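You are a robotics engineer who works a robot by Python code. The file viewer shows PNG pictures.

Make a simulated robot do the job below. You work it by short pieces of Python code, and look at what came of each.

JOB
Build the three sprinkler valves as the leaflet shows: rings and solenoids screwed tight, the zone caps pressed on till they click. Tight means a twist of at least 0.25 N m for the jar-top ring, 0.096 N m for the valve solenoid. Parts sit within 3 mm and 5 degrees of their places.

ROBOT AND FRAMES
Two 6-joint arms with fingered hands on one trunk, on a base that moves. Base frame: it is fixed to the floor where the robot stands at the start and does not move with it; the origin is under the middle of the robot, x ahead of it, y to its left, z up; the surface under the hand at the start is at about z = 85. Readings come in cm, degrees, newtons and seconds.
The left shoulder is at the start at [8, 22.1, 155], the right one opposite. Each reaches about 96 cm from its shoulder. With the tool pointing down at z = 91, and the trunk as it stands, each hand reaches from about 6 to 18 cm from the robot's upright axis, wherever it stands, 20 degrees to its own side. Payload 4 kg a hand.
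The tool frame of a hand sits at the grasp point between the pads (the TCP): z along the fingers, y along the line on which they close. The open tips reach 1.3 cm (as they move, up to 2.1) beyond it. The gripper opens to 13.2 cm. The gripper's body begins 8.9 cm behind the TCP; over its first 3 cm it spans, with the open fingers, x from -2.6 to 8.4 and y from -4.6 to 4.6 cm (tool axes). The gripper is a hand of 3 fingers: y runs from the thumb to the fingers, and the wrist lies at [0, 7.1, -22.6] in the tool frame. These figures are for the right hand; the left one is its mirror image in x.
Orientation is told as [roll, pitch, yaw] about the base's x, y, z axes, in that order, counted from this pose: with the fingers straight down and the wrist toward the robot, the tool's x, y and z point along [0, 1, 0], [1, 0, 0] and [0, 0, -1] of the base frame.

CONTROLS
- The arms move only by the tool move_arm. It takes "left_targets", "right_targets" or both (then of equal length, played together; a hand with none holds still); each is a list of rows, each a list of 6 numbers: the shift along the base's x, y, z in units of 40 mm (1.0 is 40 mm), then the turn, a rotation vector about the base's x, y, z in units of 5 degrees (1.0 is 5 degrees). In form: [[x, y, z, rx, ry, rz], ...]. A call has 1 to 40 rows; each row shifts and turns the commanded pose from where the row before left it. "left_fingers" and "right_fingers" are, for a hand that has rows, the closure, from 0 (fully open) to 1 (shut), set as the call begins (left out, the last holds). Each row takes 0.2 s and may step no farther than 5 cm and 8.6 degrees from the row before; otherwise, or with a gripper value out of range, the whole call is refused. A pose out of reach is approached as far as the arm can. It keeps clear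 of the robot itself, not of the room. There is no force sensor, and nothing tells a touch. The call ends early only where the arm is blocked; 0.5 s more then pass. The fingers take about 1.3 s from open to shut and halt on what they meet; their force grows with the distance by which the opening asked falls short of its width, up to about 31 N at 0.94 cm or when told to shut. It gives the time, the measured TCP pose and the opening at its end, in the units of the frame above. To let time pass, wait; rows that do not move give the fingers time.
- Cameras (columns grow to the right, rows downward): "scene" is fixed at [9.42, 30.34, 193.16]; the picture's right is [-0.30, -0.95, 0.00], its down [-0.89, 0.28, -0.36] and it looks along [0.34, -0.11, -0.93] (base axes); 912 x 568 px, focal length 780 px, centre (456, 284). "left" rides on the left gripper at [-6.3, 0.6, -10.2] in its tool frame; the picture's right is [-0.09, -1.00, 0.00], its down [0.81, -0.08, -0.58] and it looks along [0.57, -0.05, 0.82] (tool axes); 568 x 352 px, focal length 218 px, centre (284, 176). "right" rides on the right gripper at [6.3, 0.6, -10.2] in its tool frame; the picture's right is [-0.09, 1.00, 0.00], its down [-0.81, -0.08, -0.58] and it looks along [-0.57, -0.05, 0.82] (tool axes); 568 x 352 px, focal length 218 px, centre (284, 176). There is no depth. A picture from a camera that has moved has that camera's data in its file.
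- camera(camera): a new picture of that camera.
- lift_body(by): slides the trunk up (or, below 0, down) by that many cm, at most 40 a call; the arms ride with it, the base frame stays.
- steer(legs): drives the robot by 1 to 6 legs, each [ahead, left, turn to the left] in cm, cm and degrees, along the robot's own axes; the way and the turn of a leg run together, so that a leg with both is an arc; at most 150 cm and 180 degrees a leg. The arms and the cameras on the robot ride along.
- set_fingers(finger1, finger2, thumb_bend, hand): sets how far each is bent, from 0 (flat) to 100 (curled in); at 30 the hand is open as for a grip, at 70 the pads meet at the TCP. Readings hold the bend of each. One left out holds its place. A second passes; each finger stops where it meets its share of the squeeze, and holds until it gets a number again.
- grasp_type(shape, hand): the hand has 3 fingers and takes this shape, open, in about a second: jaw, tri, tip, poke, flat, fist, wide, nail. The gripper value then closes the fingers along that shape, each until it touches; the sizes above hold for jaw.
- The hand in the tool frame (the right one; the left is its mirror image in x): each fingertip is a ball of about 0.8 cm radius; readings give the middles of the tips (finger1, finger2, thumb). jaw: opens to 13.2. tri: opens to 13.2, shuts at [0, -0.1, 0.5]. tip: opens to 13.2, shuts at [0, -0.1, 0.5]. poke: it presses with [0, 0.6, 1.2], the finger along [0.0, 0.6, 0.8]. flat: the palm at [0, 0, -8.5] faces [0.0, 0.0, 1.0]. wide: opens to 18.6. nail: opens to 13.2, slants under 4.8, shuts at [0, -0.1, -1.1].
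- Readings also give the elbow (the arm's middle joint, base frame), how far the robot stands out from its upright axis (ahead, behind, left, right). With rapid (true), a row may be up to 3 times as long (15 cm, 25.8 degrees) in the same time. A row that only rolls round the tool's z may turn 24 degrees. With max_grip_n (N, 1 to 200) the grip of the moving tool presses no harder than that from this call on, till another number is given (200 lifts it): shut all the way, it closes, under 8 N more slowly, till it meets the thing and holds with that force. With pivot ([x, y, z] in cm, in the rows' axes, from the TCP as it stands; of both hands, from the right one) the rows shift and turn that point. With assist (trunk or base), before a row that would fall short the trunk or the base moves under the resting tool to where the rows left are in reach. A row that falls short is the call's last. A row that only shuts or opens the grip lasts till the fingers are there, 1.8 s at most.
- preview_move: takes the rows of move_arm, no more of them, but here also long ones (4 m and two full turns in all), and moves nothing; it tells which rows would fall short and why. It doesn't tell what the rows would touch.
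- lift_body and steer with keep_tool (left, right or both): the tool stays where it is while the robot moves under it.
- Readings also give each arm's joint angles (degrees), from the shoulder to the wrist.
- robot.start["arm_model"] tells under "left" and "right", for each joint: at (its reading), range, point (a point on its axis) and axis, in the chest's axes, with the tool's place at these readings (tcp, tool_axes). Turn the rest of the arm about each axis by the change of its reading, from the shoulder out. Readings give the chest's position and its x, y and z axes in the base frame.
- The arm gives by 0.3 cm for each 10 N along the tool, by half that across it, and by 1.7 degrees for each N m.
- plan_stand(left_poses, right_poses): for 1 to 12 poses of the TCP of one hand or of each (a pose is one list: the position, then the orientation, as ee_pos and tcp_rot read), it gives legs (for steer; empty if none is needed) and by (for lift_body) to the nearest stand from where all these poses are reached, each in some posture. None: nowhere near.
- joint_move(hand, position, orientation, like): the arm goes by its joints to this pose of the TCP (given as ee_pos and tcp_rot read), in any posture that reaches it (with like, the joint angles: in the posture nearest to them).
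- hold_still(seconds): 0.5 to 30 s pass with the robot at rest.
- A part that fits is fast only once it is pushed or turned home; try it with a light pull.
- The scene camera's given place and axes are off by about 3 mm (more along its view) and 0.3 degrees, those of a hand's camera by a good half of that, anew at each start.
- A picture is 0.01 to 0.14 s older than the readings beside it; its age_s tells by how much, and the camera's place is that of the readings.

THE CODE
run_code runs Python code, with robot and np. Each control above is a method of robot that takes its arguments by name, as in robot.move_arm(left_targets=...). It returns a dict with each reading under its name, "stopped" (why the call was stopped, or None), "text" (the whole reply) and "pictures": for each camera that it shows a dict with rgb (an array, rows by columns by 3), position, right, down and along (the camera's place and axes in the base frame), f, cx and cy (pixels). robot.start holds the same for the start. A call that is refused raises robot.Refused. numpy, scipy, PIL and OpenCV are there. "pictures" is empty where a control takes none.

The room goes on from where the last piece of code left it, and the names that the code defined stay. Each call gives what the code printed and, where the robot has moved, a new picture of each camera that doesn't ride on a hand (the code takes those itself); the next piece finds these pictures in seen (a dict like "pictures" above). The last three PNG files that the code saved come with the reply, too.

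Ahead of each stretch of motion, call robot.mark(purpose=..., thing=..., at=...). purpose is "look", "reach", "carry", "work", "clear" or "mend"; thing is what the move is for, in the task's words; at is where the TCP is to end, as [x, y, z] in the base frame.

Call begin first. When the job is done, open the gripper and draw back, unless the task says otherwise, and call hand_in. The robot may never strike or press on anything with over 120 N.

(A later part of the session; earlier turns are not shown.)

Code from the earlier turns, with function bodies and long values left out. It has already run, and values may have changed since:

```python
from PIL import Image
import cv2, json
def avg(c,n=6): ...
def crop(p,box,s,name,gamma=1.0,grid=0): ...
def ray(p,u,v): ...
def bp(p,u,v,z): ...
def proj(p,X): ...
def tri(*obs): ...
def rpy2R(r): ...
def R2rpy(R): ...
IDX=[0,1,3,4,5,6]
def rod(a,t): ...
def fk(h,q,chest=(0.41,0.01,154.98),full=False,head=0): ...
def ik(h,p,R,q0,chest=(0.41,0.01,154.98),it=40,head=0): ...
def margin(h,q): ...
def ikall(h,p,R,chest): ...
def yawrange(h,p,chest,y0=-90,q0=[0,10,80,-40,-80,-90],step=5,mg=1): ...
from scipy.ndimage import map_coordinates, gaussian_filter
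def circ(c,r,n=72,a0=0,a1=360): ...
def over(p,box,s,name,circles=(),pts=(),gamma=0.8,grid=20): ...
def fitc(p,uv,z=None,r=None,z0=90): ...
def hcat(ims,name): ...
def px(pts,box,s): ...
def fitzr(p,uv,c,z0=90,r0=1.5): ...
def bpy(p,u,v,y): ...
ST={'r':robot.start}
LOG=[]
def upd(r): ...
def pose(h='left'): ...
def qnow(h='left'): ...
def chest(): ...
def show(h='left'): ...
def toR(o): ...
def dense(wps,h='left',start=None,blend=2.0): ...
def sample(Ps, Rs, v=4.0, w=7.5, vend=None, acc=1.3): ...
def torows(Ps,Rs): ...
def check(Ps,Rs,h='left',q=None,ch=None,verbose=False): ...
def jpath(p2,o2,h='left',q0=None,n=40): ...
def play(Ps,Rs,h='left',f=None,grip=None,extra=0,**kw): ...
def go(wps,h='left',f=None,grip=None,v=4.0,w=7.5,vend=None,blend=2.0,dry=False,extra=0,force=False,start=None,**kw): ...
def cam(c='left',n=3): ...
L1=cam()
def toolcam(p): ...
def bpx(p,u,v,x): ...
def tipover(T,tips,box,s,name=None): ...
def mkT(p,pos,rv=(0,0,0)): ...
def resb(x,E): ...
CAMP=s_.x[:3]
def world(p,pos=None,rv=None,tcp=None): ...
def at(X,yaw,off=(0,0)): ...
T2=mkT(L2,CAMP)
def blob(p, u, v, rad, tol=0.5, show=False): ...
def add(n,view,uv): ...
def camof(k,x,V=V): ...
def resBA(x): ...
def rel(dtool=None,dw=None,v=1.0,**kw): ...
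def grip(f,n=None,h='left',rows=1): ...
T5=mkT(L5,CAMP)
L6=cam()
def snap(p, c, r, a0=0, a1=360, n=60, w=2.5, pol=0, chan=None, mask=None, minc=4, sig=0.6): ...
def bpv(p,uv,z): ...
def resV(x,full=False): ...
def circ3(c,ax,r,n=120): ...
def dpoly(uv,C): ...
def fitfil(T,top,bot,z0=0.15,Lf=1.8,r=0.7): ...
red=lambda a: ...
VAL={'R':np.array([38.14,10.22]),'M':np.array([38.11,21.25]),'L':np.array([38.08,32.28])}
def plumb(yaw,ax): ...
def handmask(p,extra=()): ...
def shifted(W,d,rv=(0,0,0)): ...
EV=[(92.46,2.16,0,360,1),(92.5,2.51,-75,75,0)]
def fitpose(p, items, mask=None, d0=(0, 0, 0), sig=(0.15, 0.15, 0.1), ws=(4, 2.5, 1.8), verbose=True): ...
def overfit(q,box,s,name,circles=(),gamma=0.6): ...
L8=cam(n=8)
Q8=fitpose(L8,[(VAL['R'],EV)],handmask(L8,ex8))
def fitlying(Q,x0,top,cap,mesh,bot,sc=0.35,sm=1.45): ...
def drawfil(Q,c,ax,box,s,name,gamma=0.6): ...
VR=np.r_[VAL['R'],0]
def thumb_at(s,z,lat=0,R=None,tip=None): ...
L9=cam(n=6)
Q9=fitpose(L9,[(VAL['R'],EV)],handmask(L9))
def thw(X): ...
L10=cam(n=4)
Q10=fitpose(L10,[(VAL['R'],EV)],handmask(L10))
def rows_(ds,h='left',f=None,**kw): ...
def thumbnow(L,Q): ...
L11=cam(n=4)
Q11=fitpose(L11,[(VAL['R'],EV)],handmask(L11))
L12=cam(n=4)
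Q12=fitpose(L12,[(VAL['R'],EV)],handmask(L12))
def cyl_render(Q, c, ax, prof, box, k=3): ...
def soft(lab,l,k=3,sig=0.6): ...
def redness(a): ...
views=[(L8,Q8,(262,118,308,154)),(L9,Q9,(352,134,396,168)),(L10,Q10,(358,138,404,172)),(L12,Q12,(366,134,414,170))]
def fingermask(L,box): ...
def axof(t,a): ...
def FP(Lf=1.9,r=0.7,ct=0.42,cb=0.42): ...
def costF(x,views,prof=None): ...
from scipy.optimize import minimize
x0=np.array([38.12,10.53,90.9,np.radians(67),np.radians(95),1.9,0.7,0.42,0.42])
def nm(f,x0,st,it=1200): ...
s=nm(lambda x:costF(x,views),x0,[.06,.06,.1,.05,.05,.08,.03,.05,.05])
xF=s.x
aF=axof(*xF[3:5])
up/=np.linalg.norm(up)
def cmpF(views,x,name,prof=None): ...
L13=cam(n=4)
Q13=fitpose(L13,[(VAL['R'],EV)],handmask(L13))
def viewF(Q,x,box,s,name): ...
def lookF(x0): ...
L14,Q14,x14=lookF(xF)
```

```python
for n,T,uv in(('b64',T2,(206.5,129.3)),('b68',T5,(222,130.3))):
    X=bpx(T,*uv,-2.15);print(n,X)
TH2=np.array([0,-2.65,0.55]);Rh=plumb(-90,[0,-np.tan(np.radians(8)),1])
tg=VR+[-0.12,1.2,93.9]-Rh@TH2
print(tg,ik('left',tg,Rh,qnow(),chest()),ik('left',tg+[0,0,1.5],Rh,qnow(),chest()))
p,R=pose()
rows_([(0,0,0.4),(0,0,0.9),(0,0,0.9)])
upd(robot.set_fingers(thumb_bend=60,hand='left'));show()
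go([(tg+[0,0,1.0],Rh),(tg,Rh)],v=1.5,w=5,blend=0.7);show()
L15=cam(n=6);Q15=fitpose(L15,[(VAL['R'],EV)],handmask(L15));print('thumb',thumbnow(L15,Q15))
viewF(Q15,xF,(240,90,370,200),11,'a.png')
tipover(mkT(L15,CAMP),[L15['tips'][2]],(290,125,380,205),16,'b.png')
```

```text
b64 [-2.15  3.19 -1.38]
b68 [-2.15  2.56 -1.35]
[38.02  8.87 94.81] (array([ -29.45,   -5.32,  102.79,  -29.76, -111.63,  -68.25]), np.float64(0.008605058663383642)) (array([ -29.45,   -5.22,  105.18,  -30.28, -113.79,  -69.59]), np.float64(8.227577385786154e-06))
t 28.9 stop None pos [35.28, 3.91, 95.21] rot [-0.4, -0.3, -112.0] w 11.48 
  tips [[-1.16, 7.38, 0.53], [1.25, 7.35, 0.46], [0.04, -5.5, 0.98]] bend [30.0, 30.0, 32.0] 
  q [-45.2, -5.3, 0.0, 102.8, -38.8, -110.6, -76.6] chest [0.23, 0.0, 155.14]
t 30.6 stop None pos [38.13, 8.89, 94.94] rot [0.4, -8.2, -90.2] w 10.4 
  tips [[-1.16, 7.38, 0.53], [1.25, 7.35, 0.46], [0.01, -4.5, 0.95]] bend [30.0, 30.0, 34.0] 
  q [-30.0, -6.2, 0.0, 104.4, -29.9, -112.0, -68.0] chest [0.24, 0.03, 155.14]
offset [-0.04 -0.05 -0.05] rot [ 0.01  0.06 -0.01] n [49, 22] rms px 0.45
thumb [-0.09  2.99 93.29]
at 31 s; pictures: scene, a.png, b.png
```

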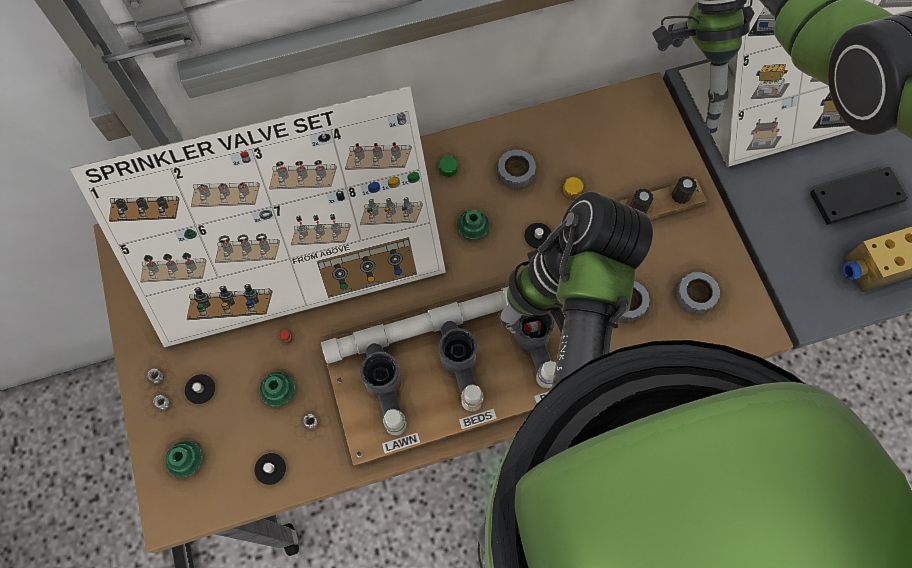

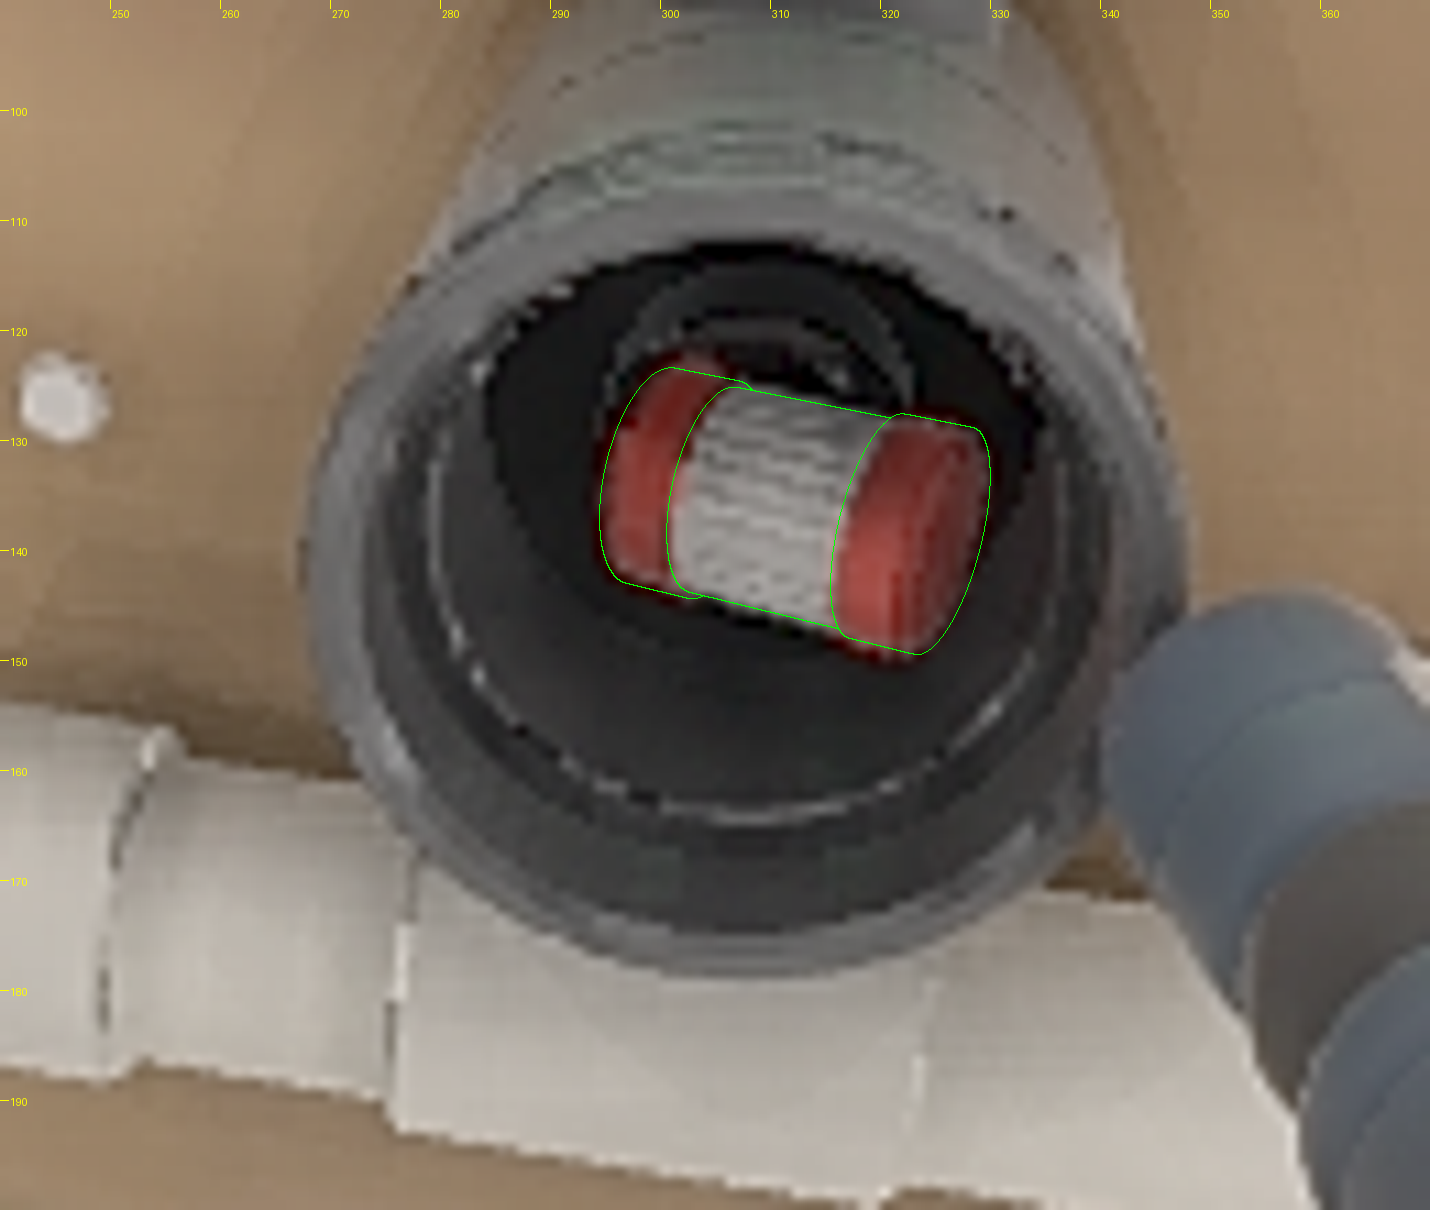

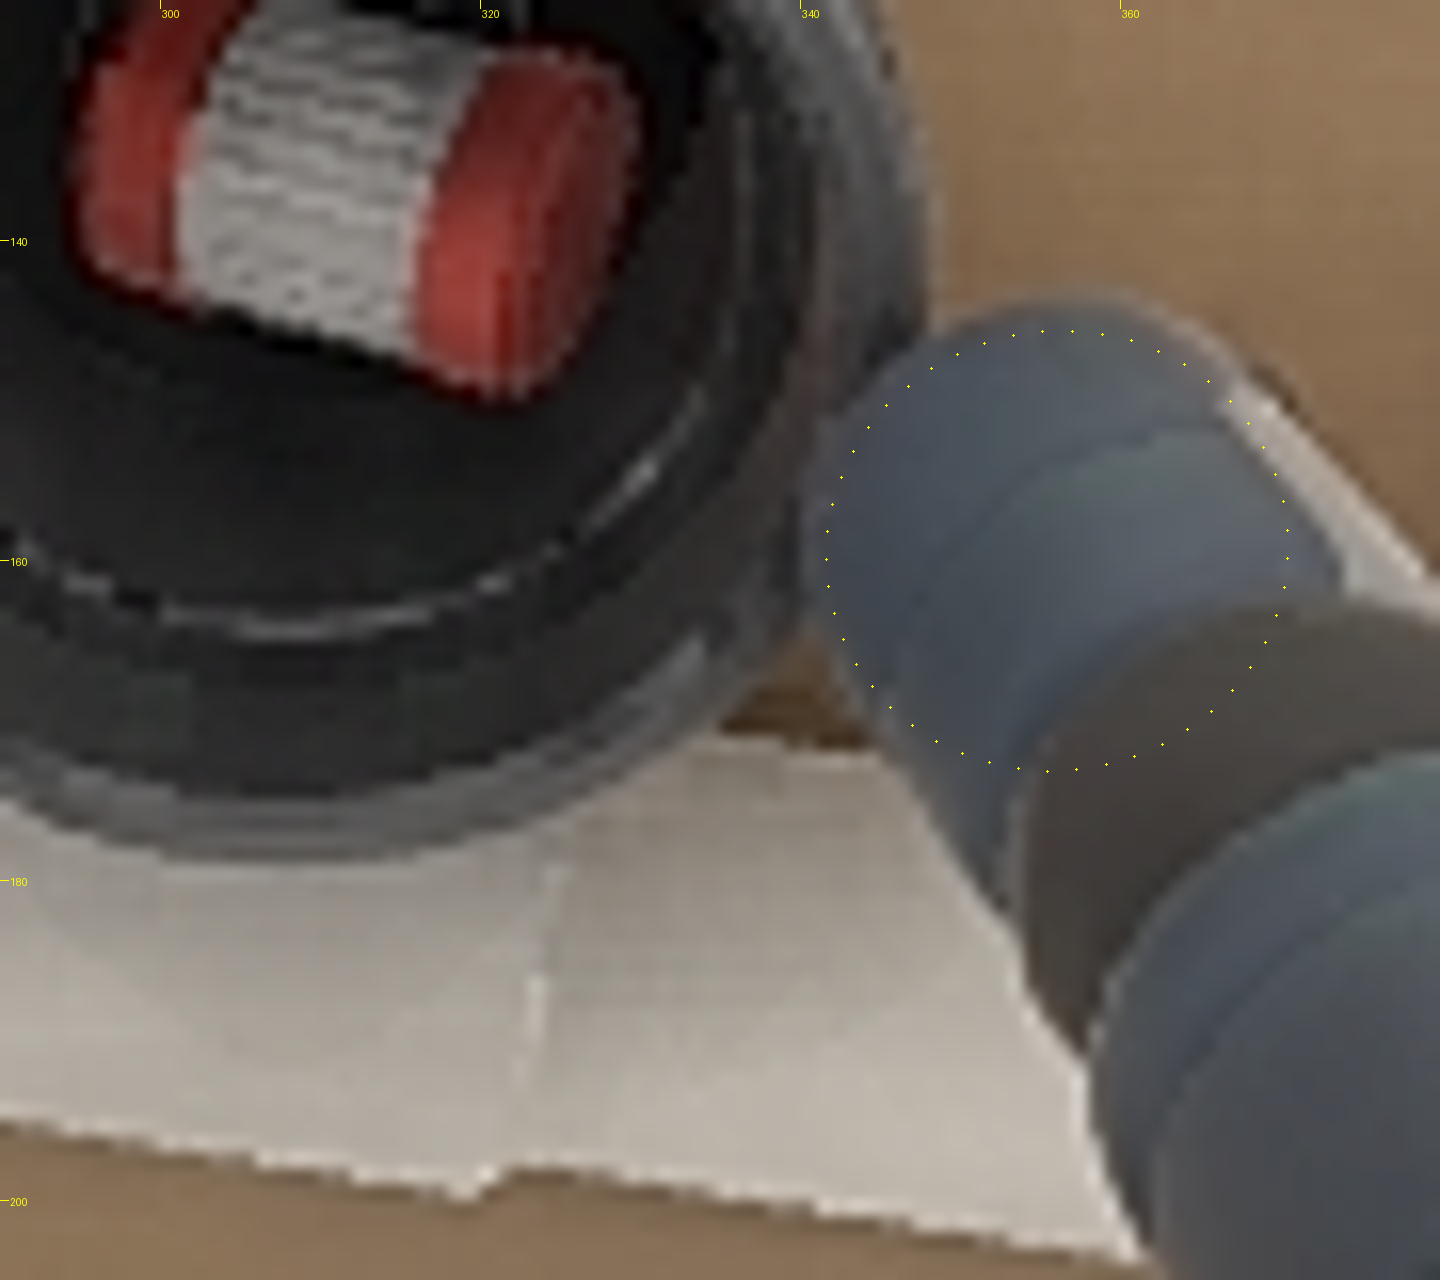

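```python
rows_([(0,0,0.3)],max_grip_n=20);show()
upd(robot.set_fingers(thumb_bend=60,hand='left'));show()
L16=cam(n=6);Q16=fitpose(L16,[(VAL['R'],EV)],handmask(L16));print('thumb',thumbnow(L16,Q16))
viewF(Q16,xF,(240,90,370,200),11,'a.png')
tipover(mkT(L16,CAMP),[L16['tips'][2]],(290,125,380,205),16,'b.png')
```

```text
t 31.4 stop None pos [38.08, 8.91, 95.33] rot [0.5, -8.0, -90.2] w 8.97 
  tips [[-1.16, 7.38, 0.53], [1.25, 7.35, 0.46], [-0.01, -3.0, 0.58]] bend [30.0, 30.0, 60.0] 
  q [-30.0, -6.2, 0.0, 104.8, -30.1, -112.3, -68.2] chest [0.24, 0.02, 155.14]
t 32.4 stop None pos [38.08, 8.91, 95.34] rot [0.4, -8.0, -90.2] w 8.54 
  tips [[-1.16, 7.38, 0.53], [1.25, 7.35, 0.46], [0.05, -2.68, 0.35]] bend [30.0, 30.0, 60.0] 
  q [-30.0, -6.2, 0.0, 104.8, -30.1, -112.3, -68.2] chest [0.24, 0.02, 155.14]
offset [-0.01 -0.03 -0.18] rot [-0.01  0.06 -0.  ] n [44, 16] rms px 0.45
thumb [-0.12  1.31 94.42]
at 32 s; pictures: scene, a.png, b.png
```

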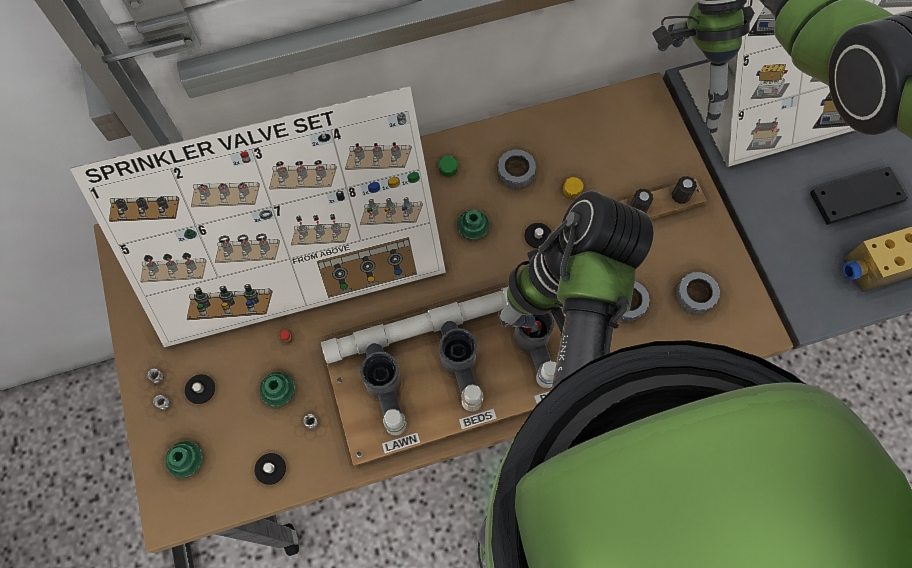

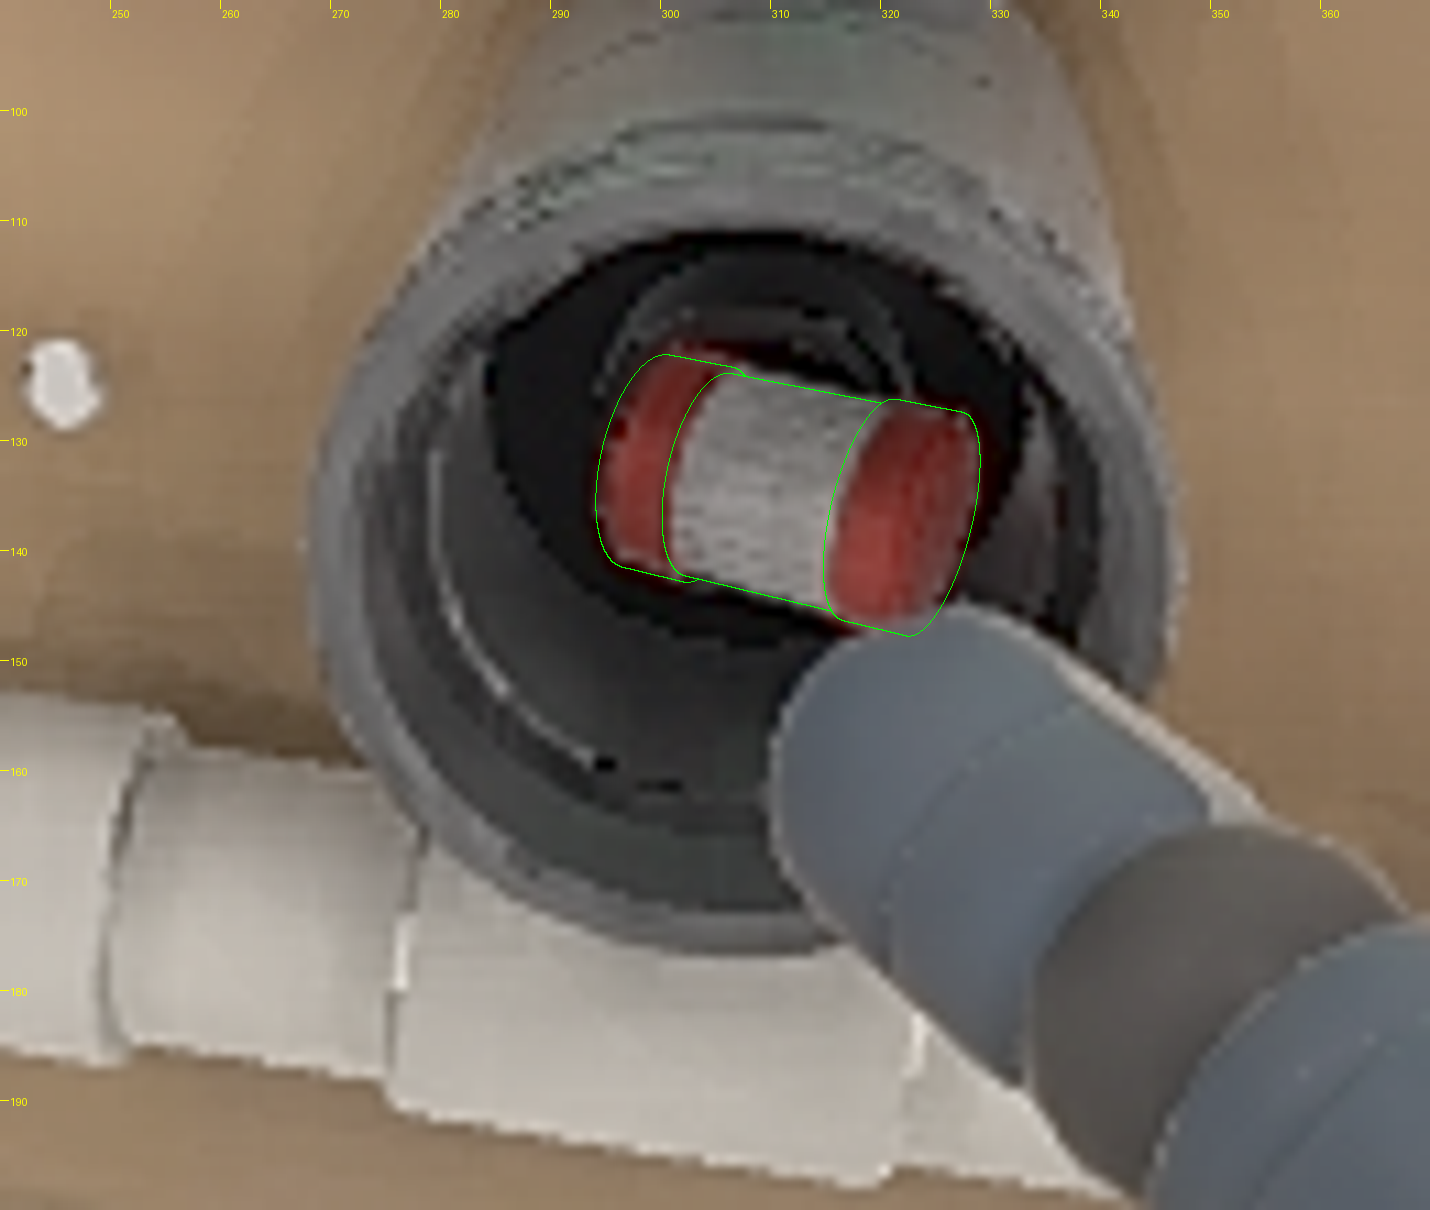

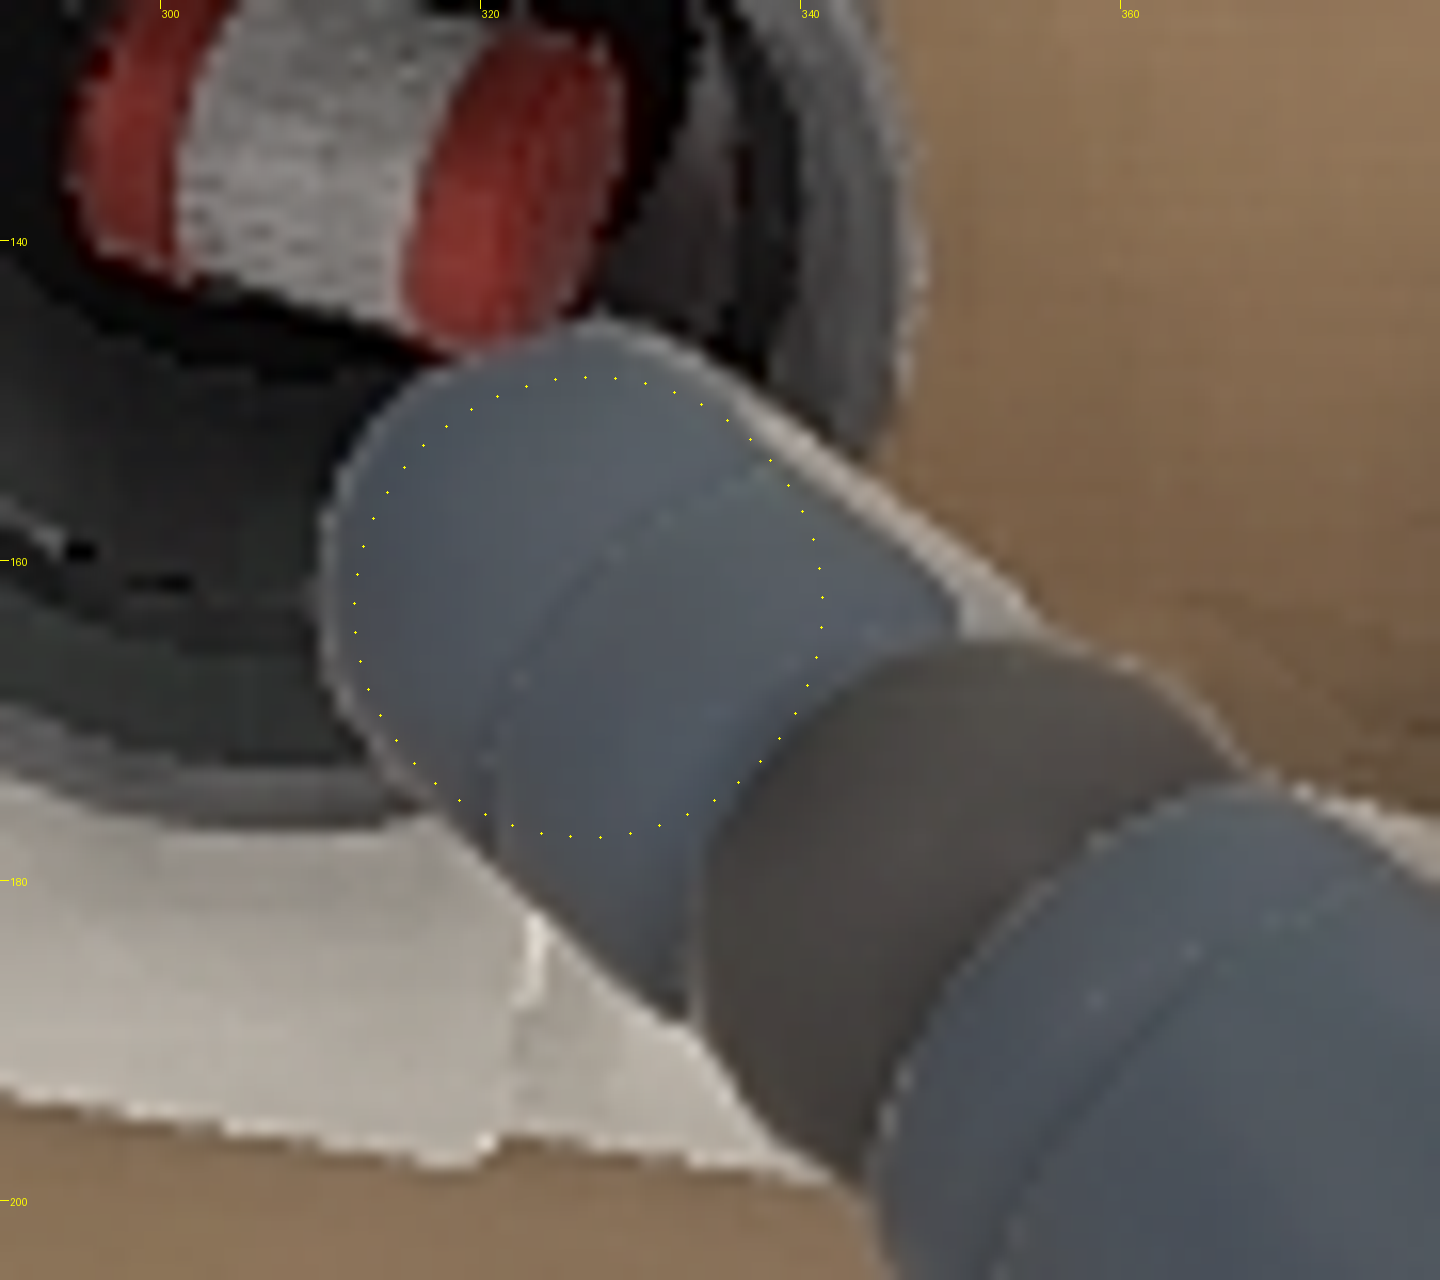

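```python
T16=mkT(L16,CAMP)
for w in(0.2,0.35,0.5,0.65):print(w,bpx(T16,327.5,144.8,-w))
print('centre',bpx(T16,325.2,161.5,0.0),bpx(T16,325.2,161.5,-0.05))
pf=FP(2.0,0.69,0.43,0.45)
s=nm(lambda x:costF(x,[(L15,Q15,(290,117,335,155)),(L16,Q16,(290,117,335,155)),(L14,Q14,(368,138,418,174))],pf),xF[:5],[.06,.06,.06,.1,.1],400);xF2=s.x
def UT(x):
    a=axof(*x[3:5]);up=np.array([0,0,1.])-a*a[2];up/=np.linalg.norm(up);return x[:3]+a*1.0+up*0.69-VR
print(xF2[:3]-VR,np.degrees(xF2[3:5]),UT(xF2))
hcat([crop(L1,(205,125,255,200),10,None,0.6,10),crop(L6,(245,110,310,180),10,None,0.6,10)],'a.png')
```

```text
0.2 [-0.2  -2.97  2.13]
0.35 [-0.35 -2.89  1.83]
0.5 [-0.5  -2.81  1.52]
0.65 [-0.65 -2.72  1.21]
centre [ 0.   -2.6   0.42] [-0.05 -2.58  0.33]
[-0.01  0.3  90.92] [69.07 94.2 ] [-0.06  0.98 91.92]
at 32 s; pictures: a.png
```

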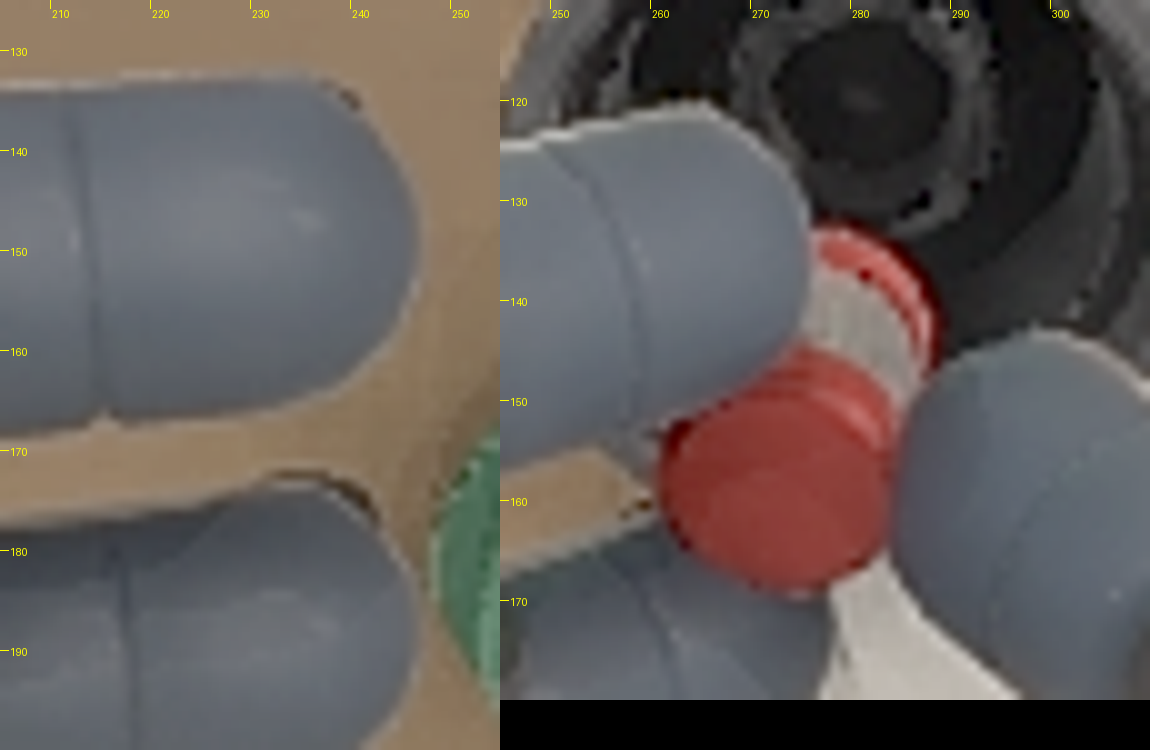

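```python
THb=np.array([0,-2.6,0.42])
def thumbnow(L,Q):return Q['tcp']+Q['R']@THb-VR
th=thumbnow(L16,Q16);print(th)
d=np.array([-0.08,1.22,92.68])-th
rows_([d*[0.6,0.6,0.25],d*[0.4,0.4,0.3],d*[0,0,0.25],d*[0,0,0.12],d*[0,0,0.08]]);show()
L17,Q17,x17=lookF(xF2)
```

```text
[-0.07  1.17 94.37]
t 33.9 stop None pos [38.12, 8.87, 93.66] rot [0.4, -8.0, -90.2] w 8.54 
  tips [[-1.16, 7.38, 0.53], [1.25, 7.35, 0.46], [0.05, -2.68, 0.35]] bend [30.0, 30.0, 60.0] 
  q [-29.9, -6.3, 0.0, 102.2, -29.6, -110.0, -66.9] chest [0.24, 0.02, 155.14]
offset [-0.01 -0.01 -0.17] rot [ 0.02  0.01 -0.  ] n [46, 18] rms px 0.42
thumb [-0.02  1.16 92.71]
11.13565796192308 [ 0.02  0.27 90.84] [69.46 93.52]
at 34 s; pictures: scene, a.png
```

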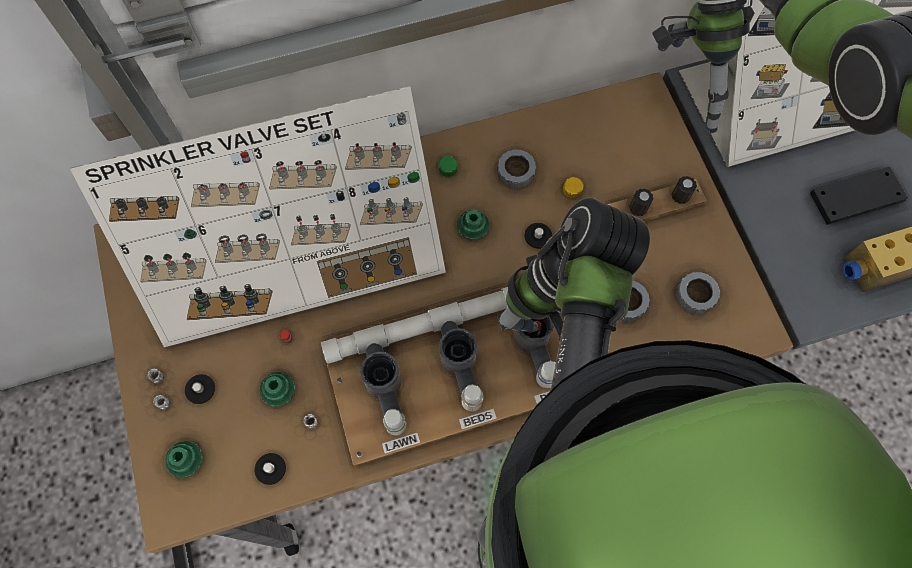

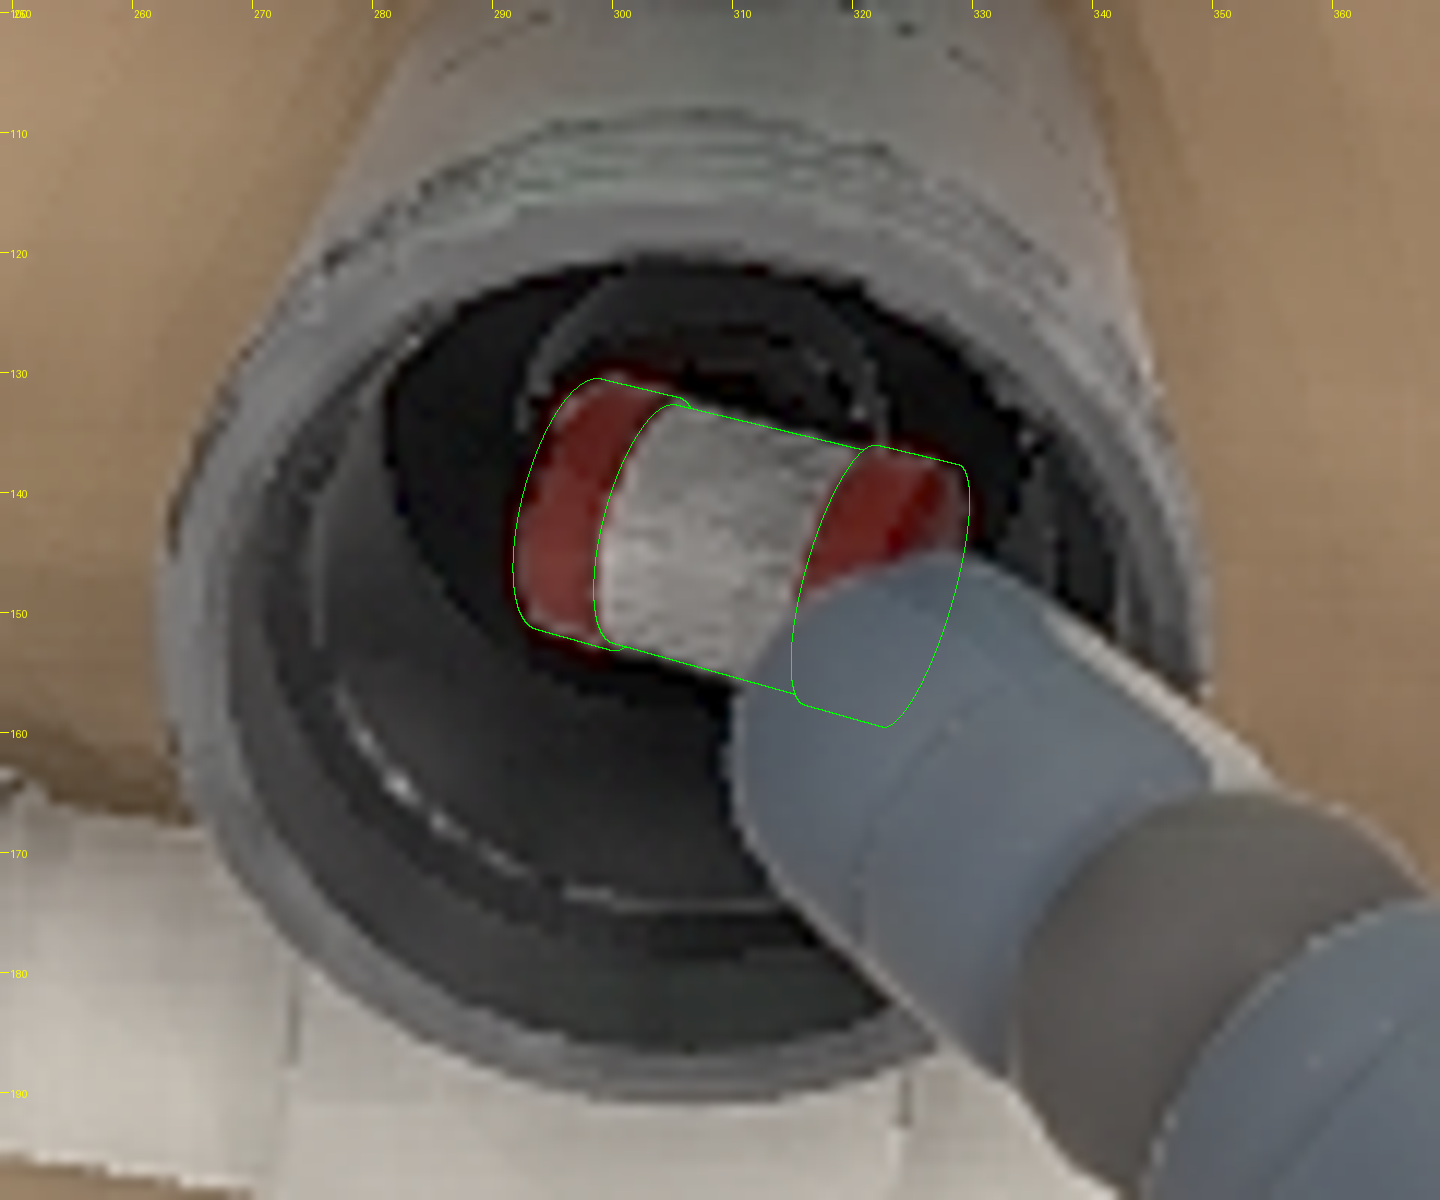

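```python
rows_([(-0.04,-0.0,-0.13),(0,-0.16,-0.02),(0.01,-0.16,0.03),(0.01,-0.16,0.06)]);show()
L18,Q18,x18=lookF(xF2)
```

```text
t 35.3 stop None pos [37.97, 8.58, 93.68] rot [0.5, -7.8, -90.2] w 8.57 
  tips [[-1.16, 7.38, 0.53], [1.25, 7.35, 0.46], [0.05, -2.68, 0.35]] bend [30.0, 30.0, 59.0] 
  q [-30.7, -6.0, 0.0, 101.8, -29.6, -110.3, -66.1] chest [0.43, -0.06, 155.02]
offset [ 0.05 -0.06 -0.22] rot [-0.   -0.   -0.01] n [47, 17] rms px 0.44
thumb [-0.1   0.82 92.69]
10.312945714713804 [ 0.05  0.2  90.85] [66.14 90.88]
at 36 s; pictures: scene, a.png
```

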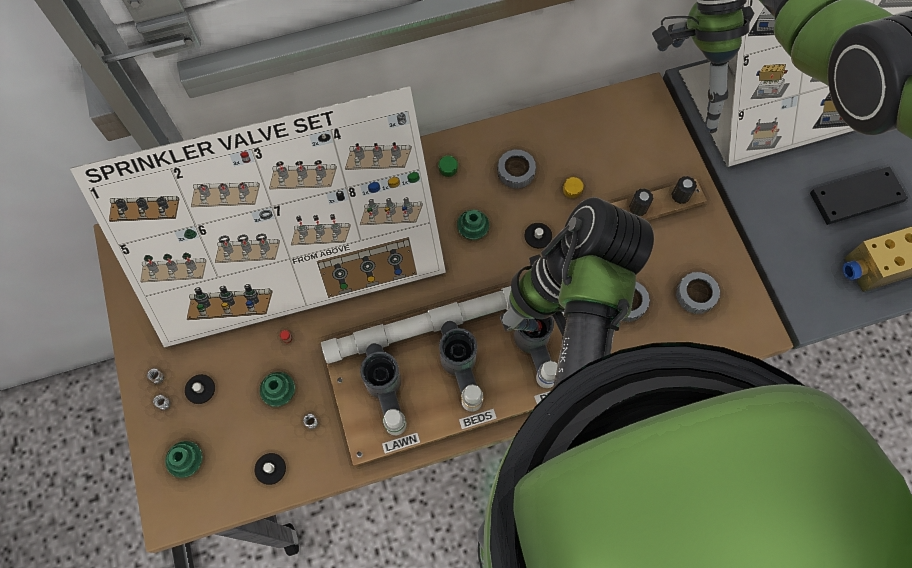

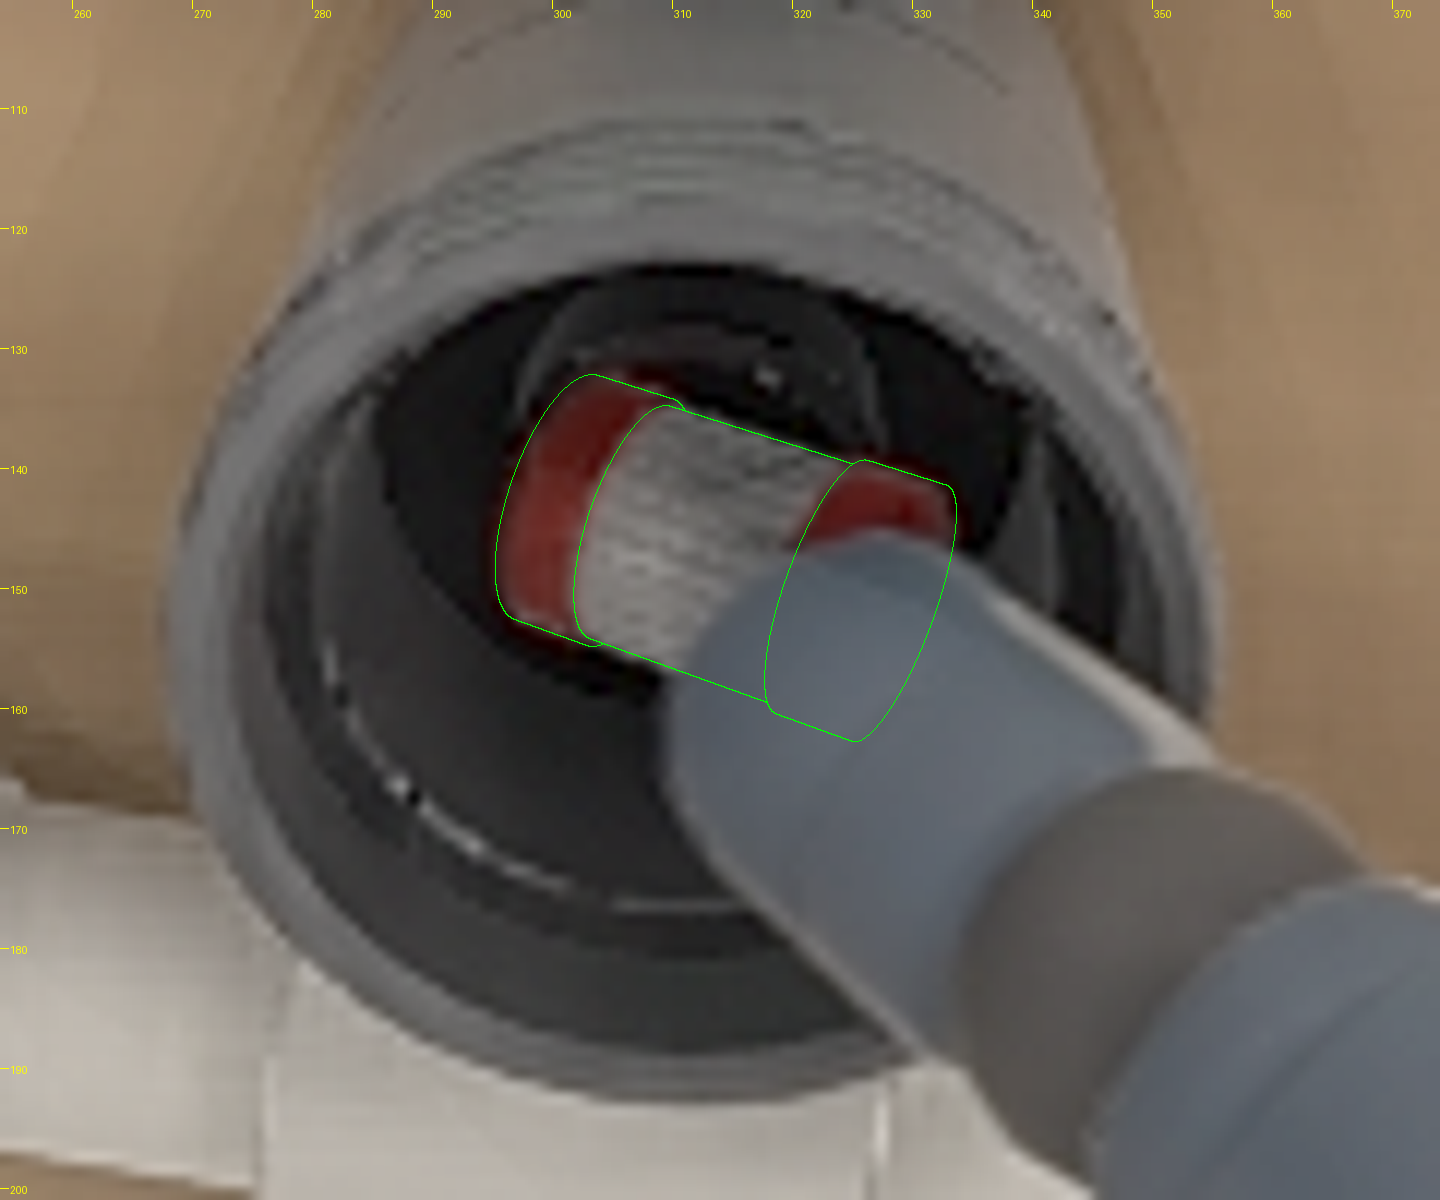

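```python
rows_([(0.02,-0.1,0.02),(0.02,-0.1,0.03),(0.02,-0.1,0.03)]);show()
L19,Q19,x19=lookF(x18);print(UT(x19))
```

```text
t 38.2 stop None pos [37.97, 8.34, 93.92] rot [0.6, -7.8, -90.1] w 7.97 
  tips [[-1.16, 7.38, 0.53], [1.25, 7.35, 0.46], [-0.01, -2.03, 0.33]] bend [30.0, 30.0, 62.0] 
  q [-31.0, -5.7, 0.0, 102.0, -29.8, -110.9, -66.1] chest [0.33, 0.1, 155.04]
offset [ 0.08  0.04 -0.06] rot [0.   0.01 0.  ] n [41, 13] rms px 0.41
thumb [-0.08  0.68 93.09]
5.3219840240777 [ 0.19 -0.18 90.86] [35.32 93.98]
[ 0.19 -0.16 92.08]
at 38 s; pictures: scene, a.png
```

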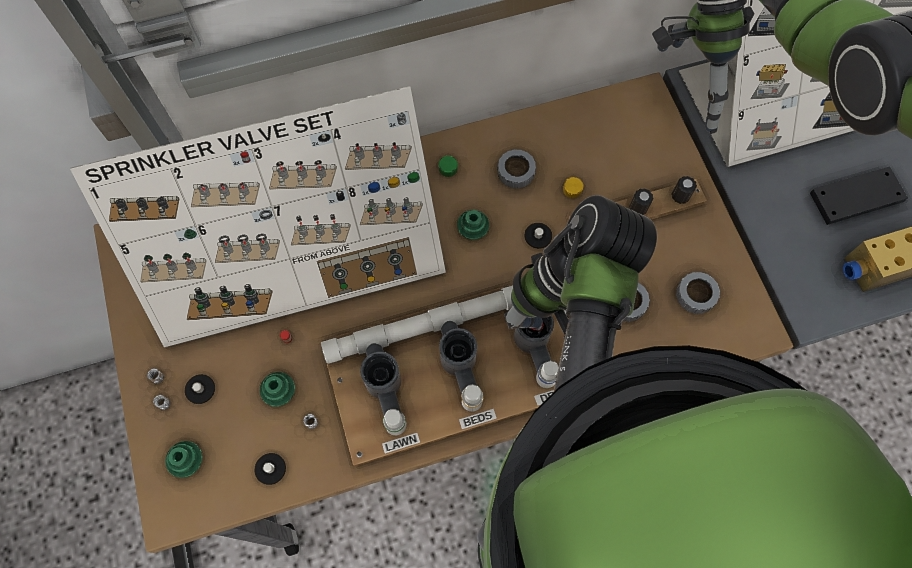

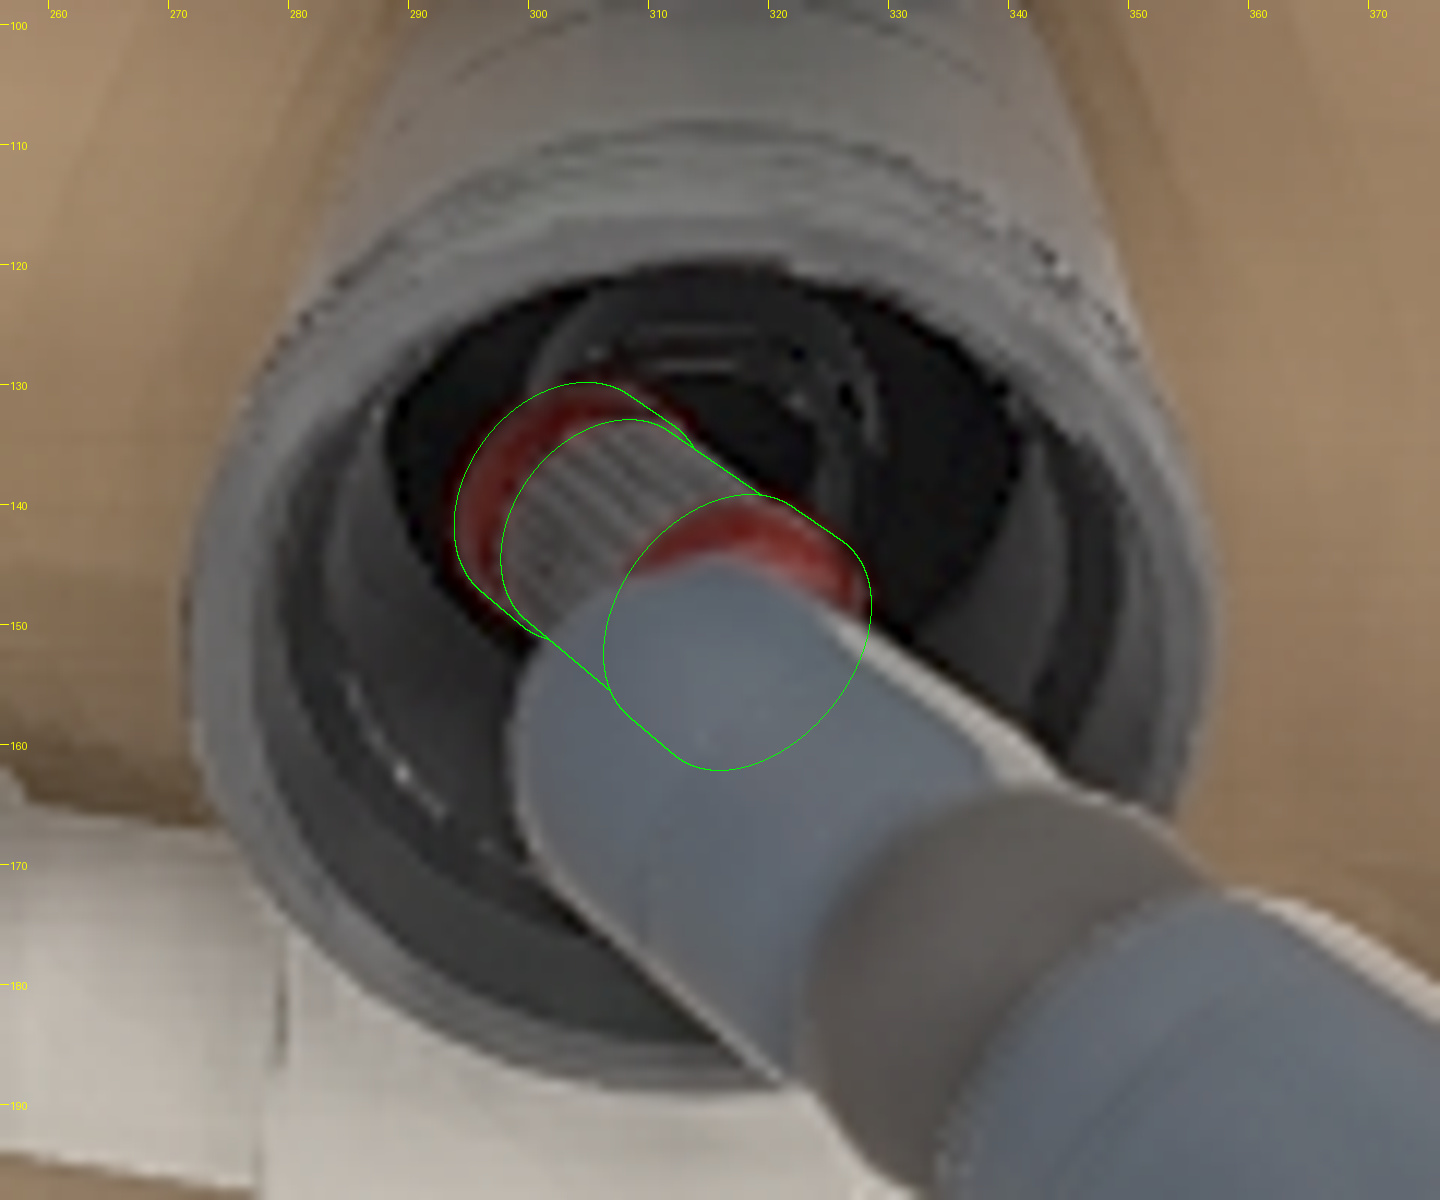

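```python
rows_([(0,0.1,0.15),(0,0.2,0.15),(0,0.2,0.1),(0,0.15,0.25),(0,0,0.5)]);show()
THb=np.array([0,ST['r']['left_fingertips'][2][1]+0.06,0.42])
L20,Q20,x20=lookF(xF2);print(UT(x20))
```

```text
t 40.4 stop None pos [37.93, 8.77, 94.72] rot [0.3, -8.0, -90.0] w 8.48 
  tips [[-1.16, 7.38, 0.53], [1.25, 7.35, 0.46], [0.01, -2.56, 0.35]] bend [30.0, 30.0, 60.0] 
  q [-30.1, -6.2, 0.0, 104.0, -29.9, -111.8, -67.6] chest [0.4, 0.03, 154.92]
offset [ 0.08  0.05 -0.11] rot [-0.01  0.01  0.01] n [41, 15] rms px 0.46
thumb [-0.13  1.02 93.84]
9.811175919822162 [ 0.02  0.32 90.84] [66.86 91.25]
[ 0.    0.97 91.87]
at 40 s; pictures: scene, a.png
```

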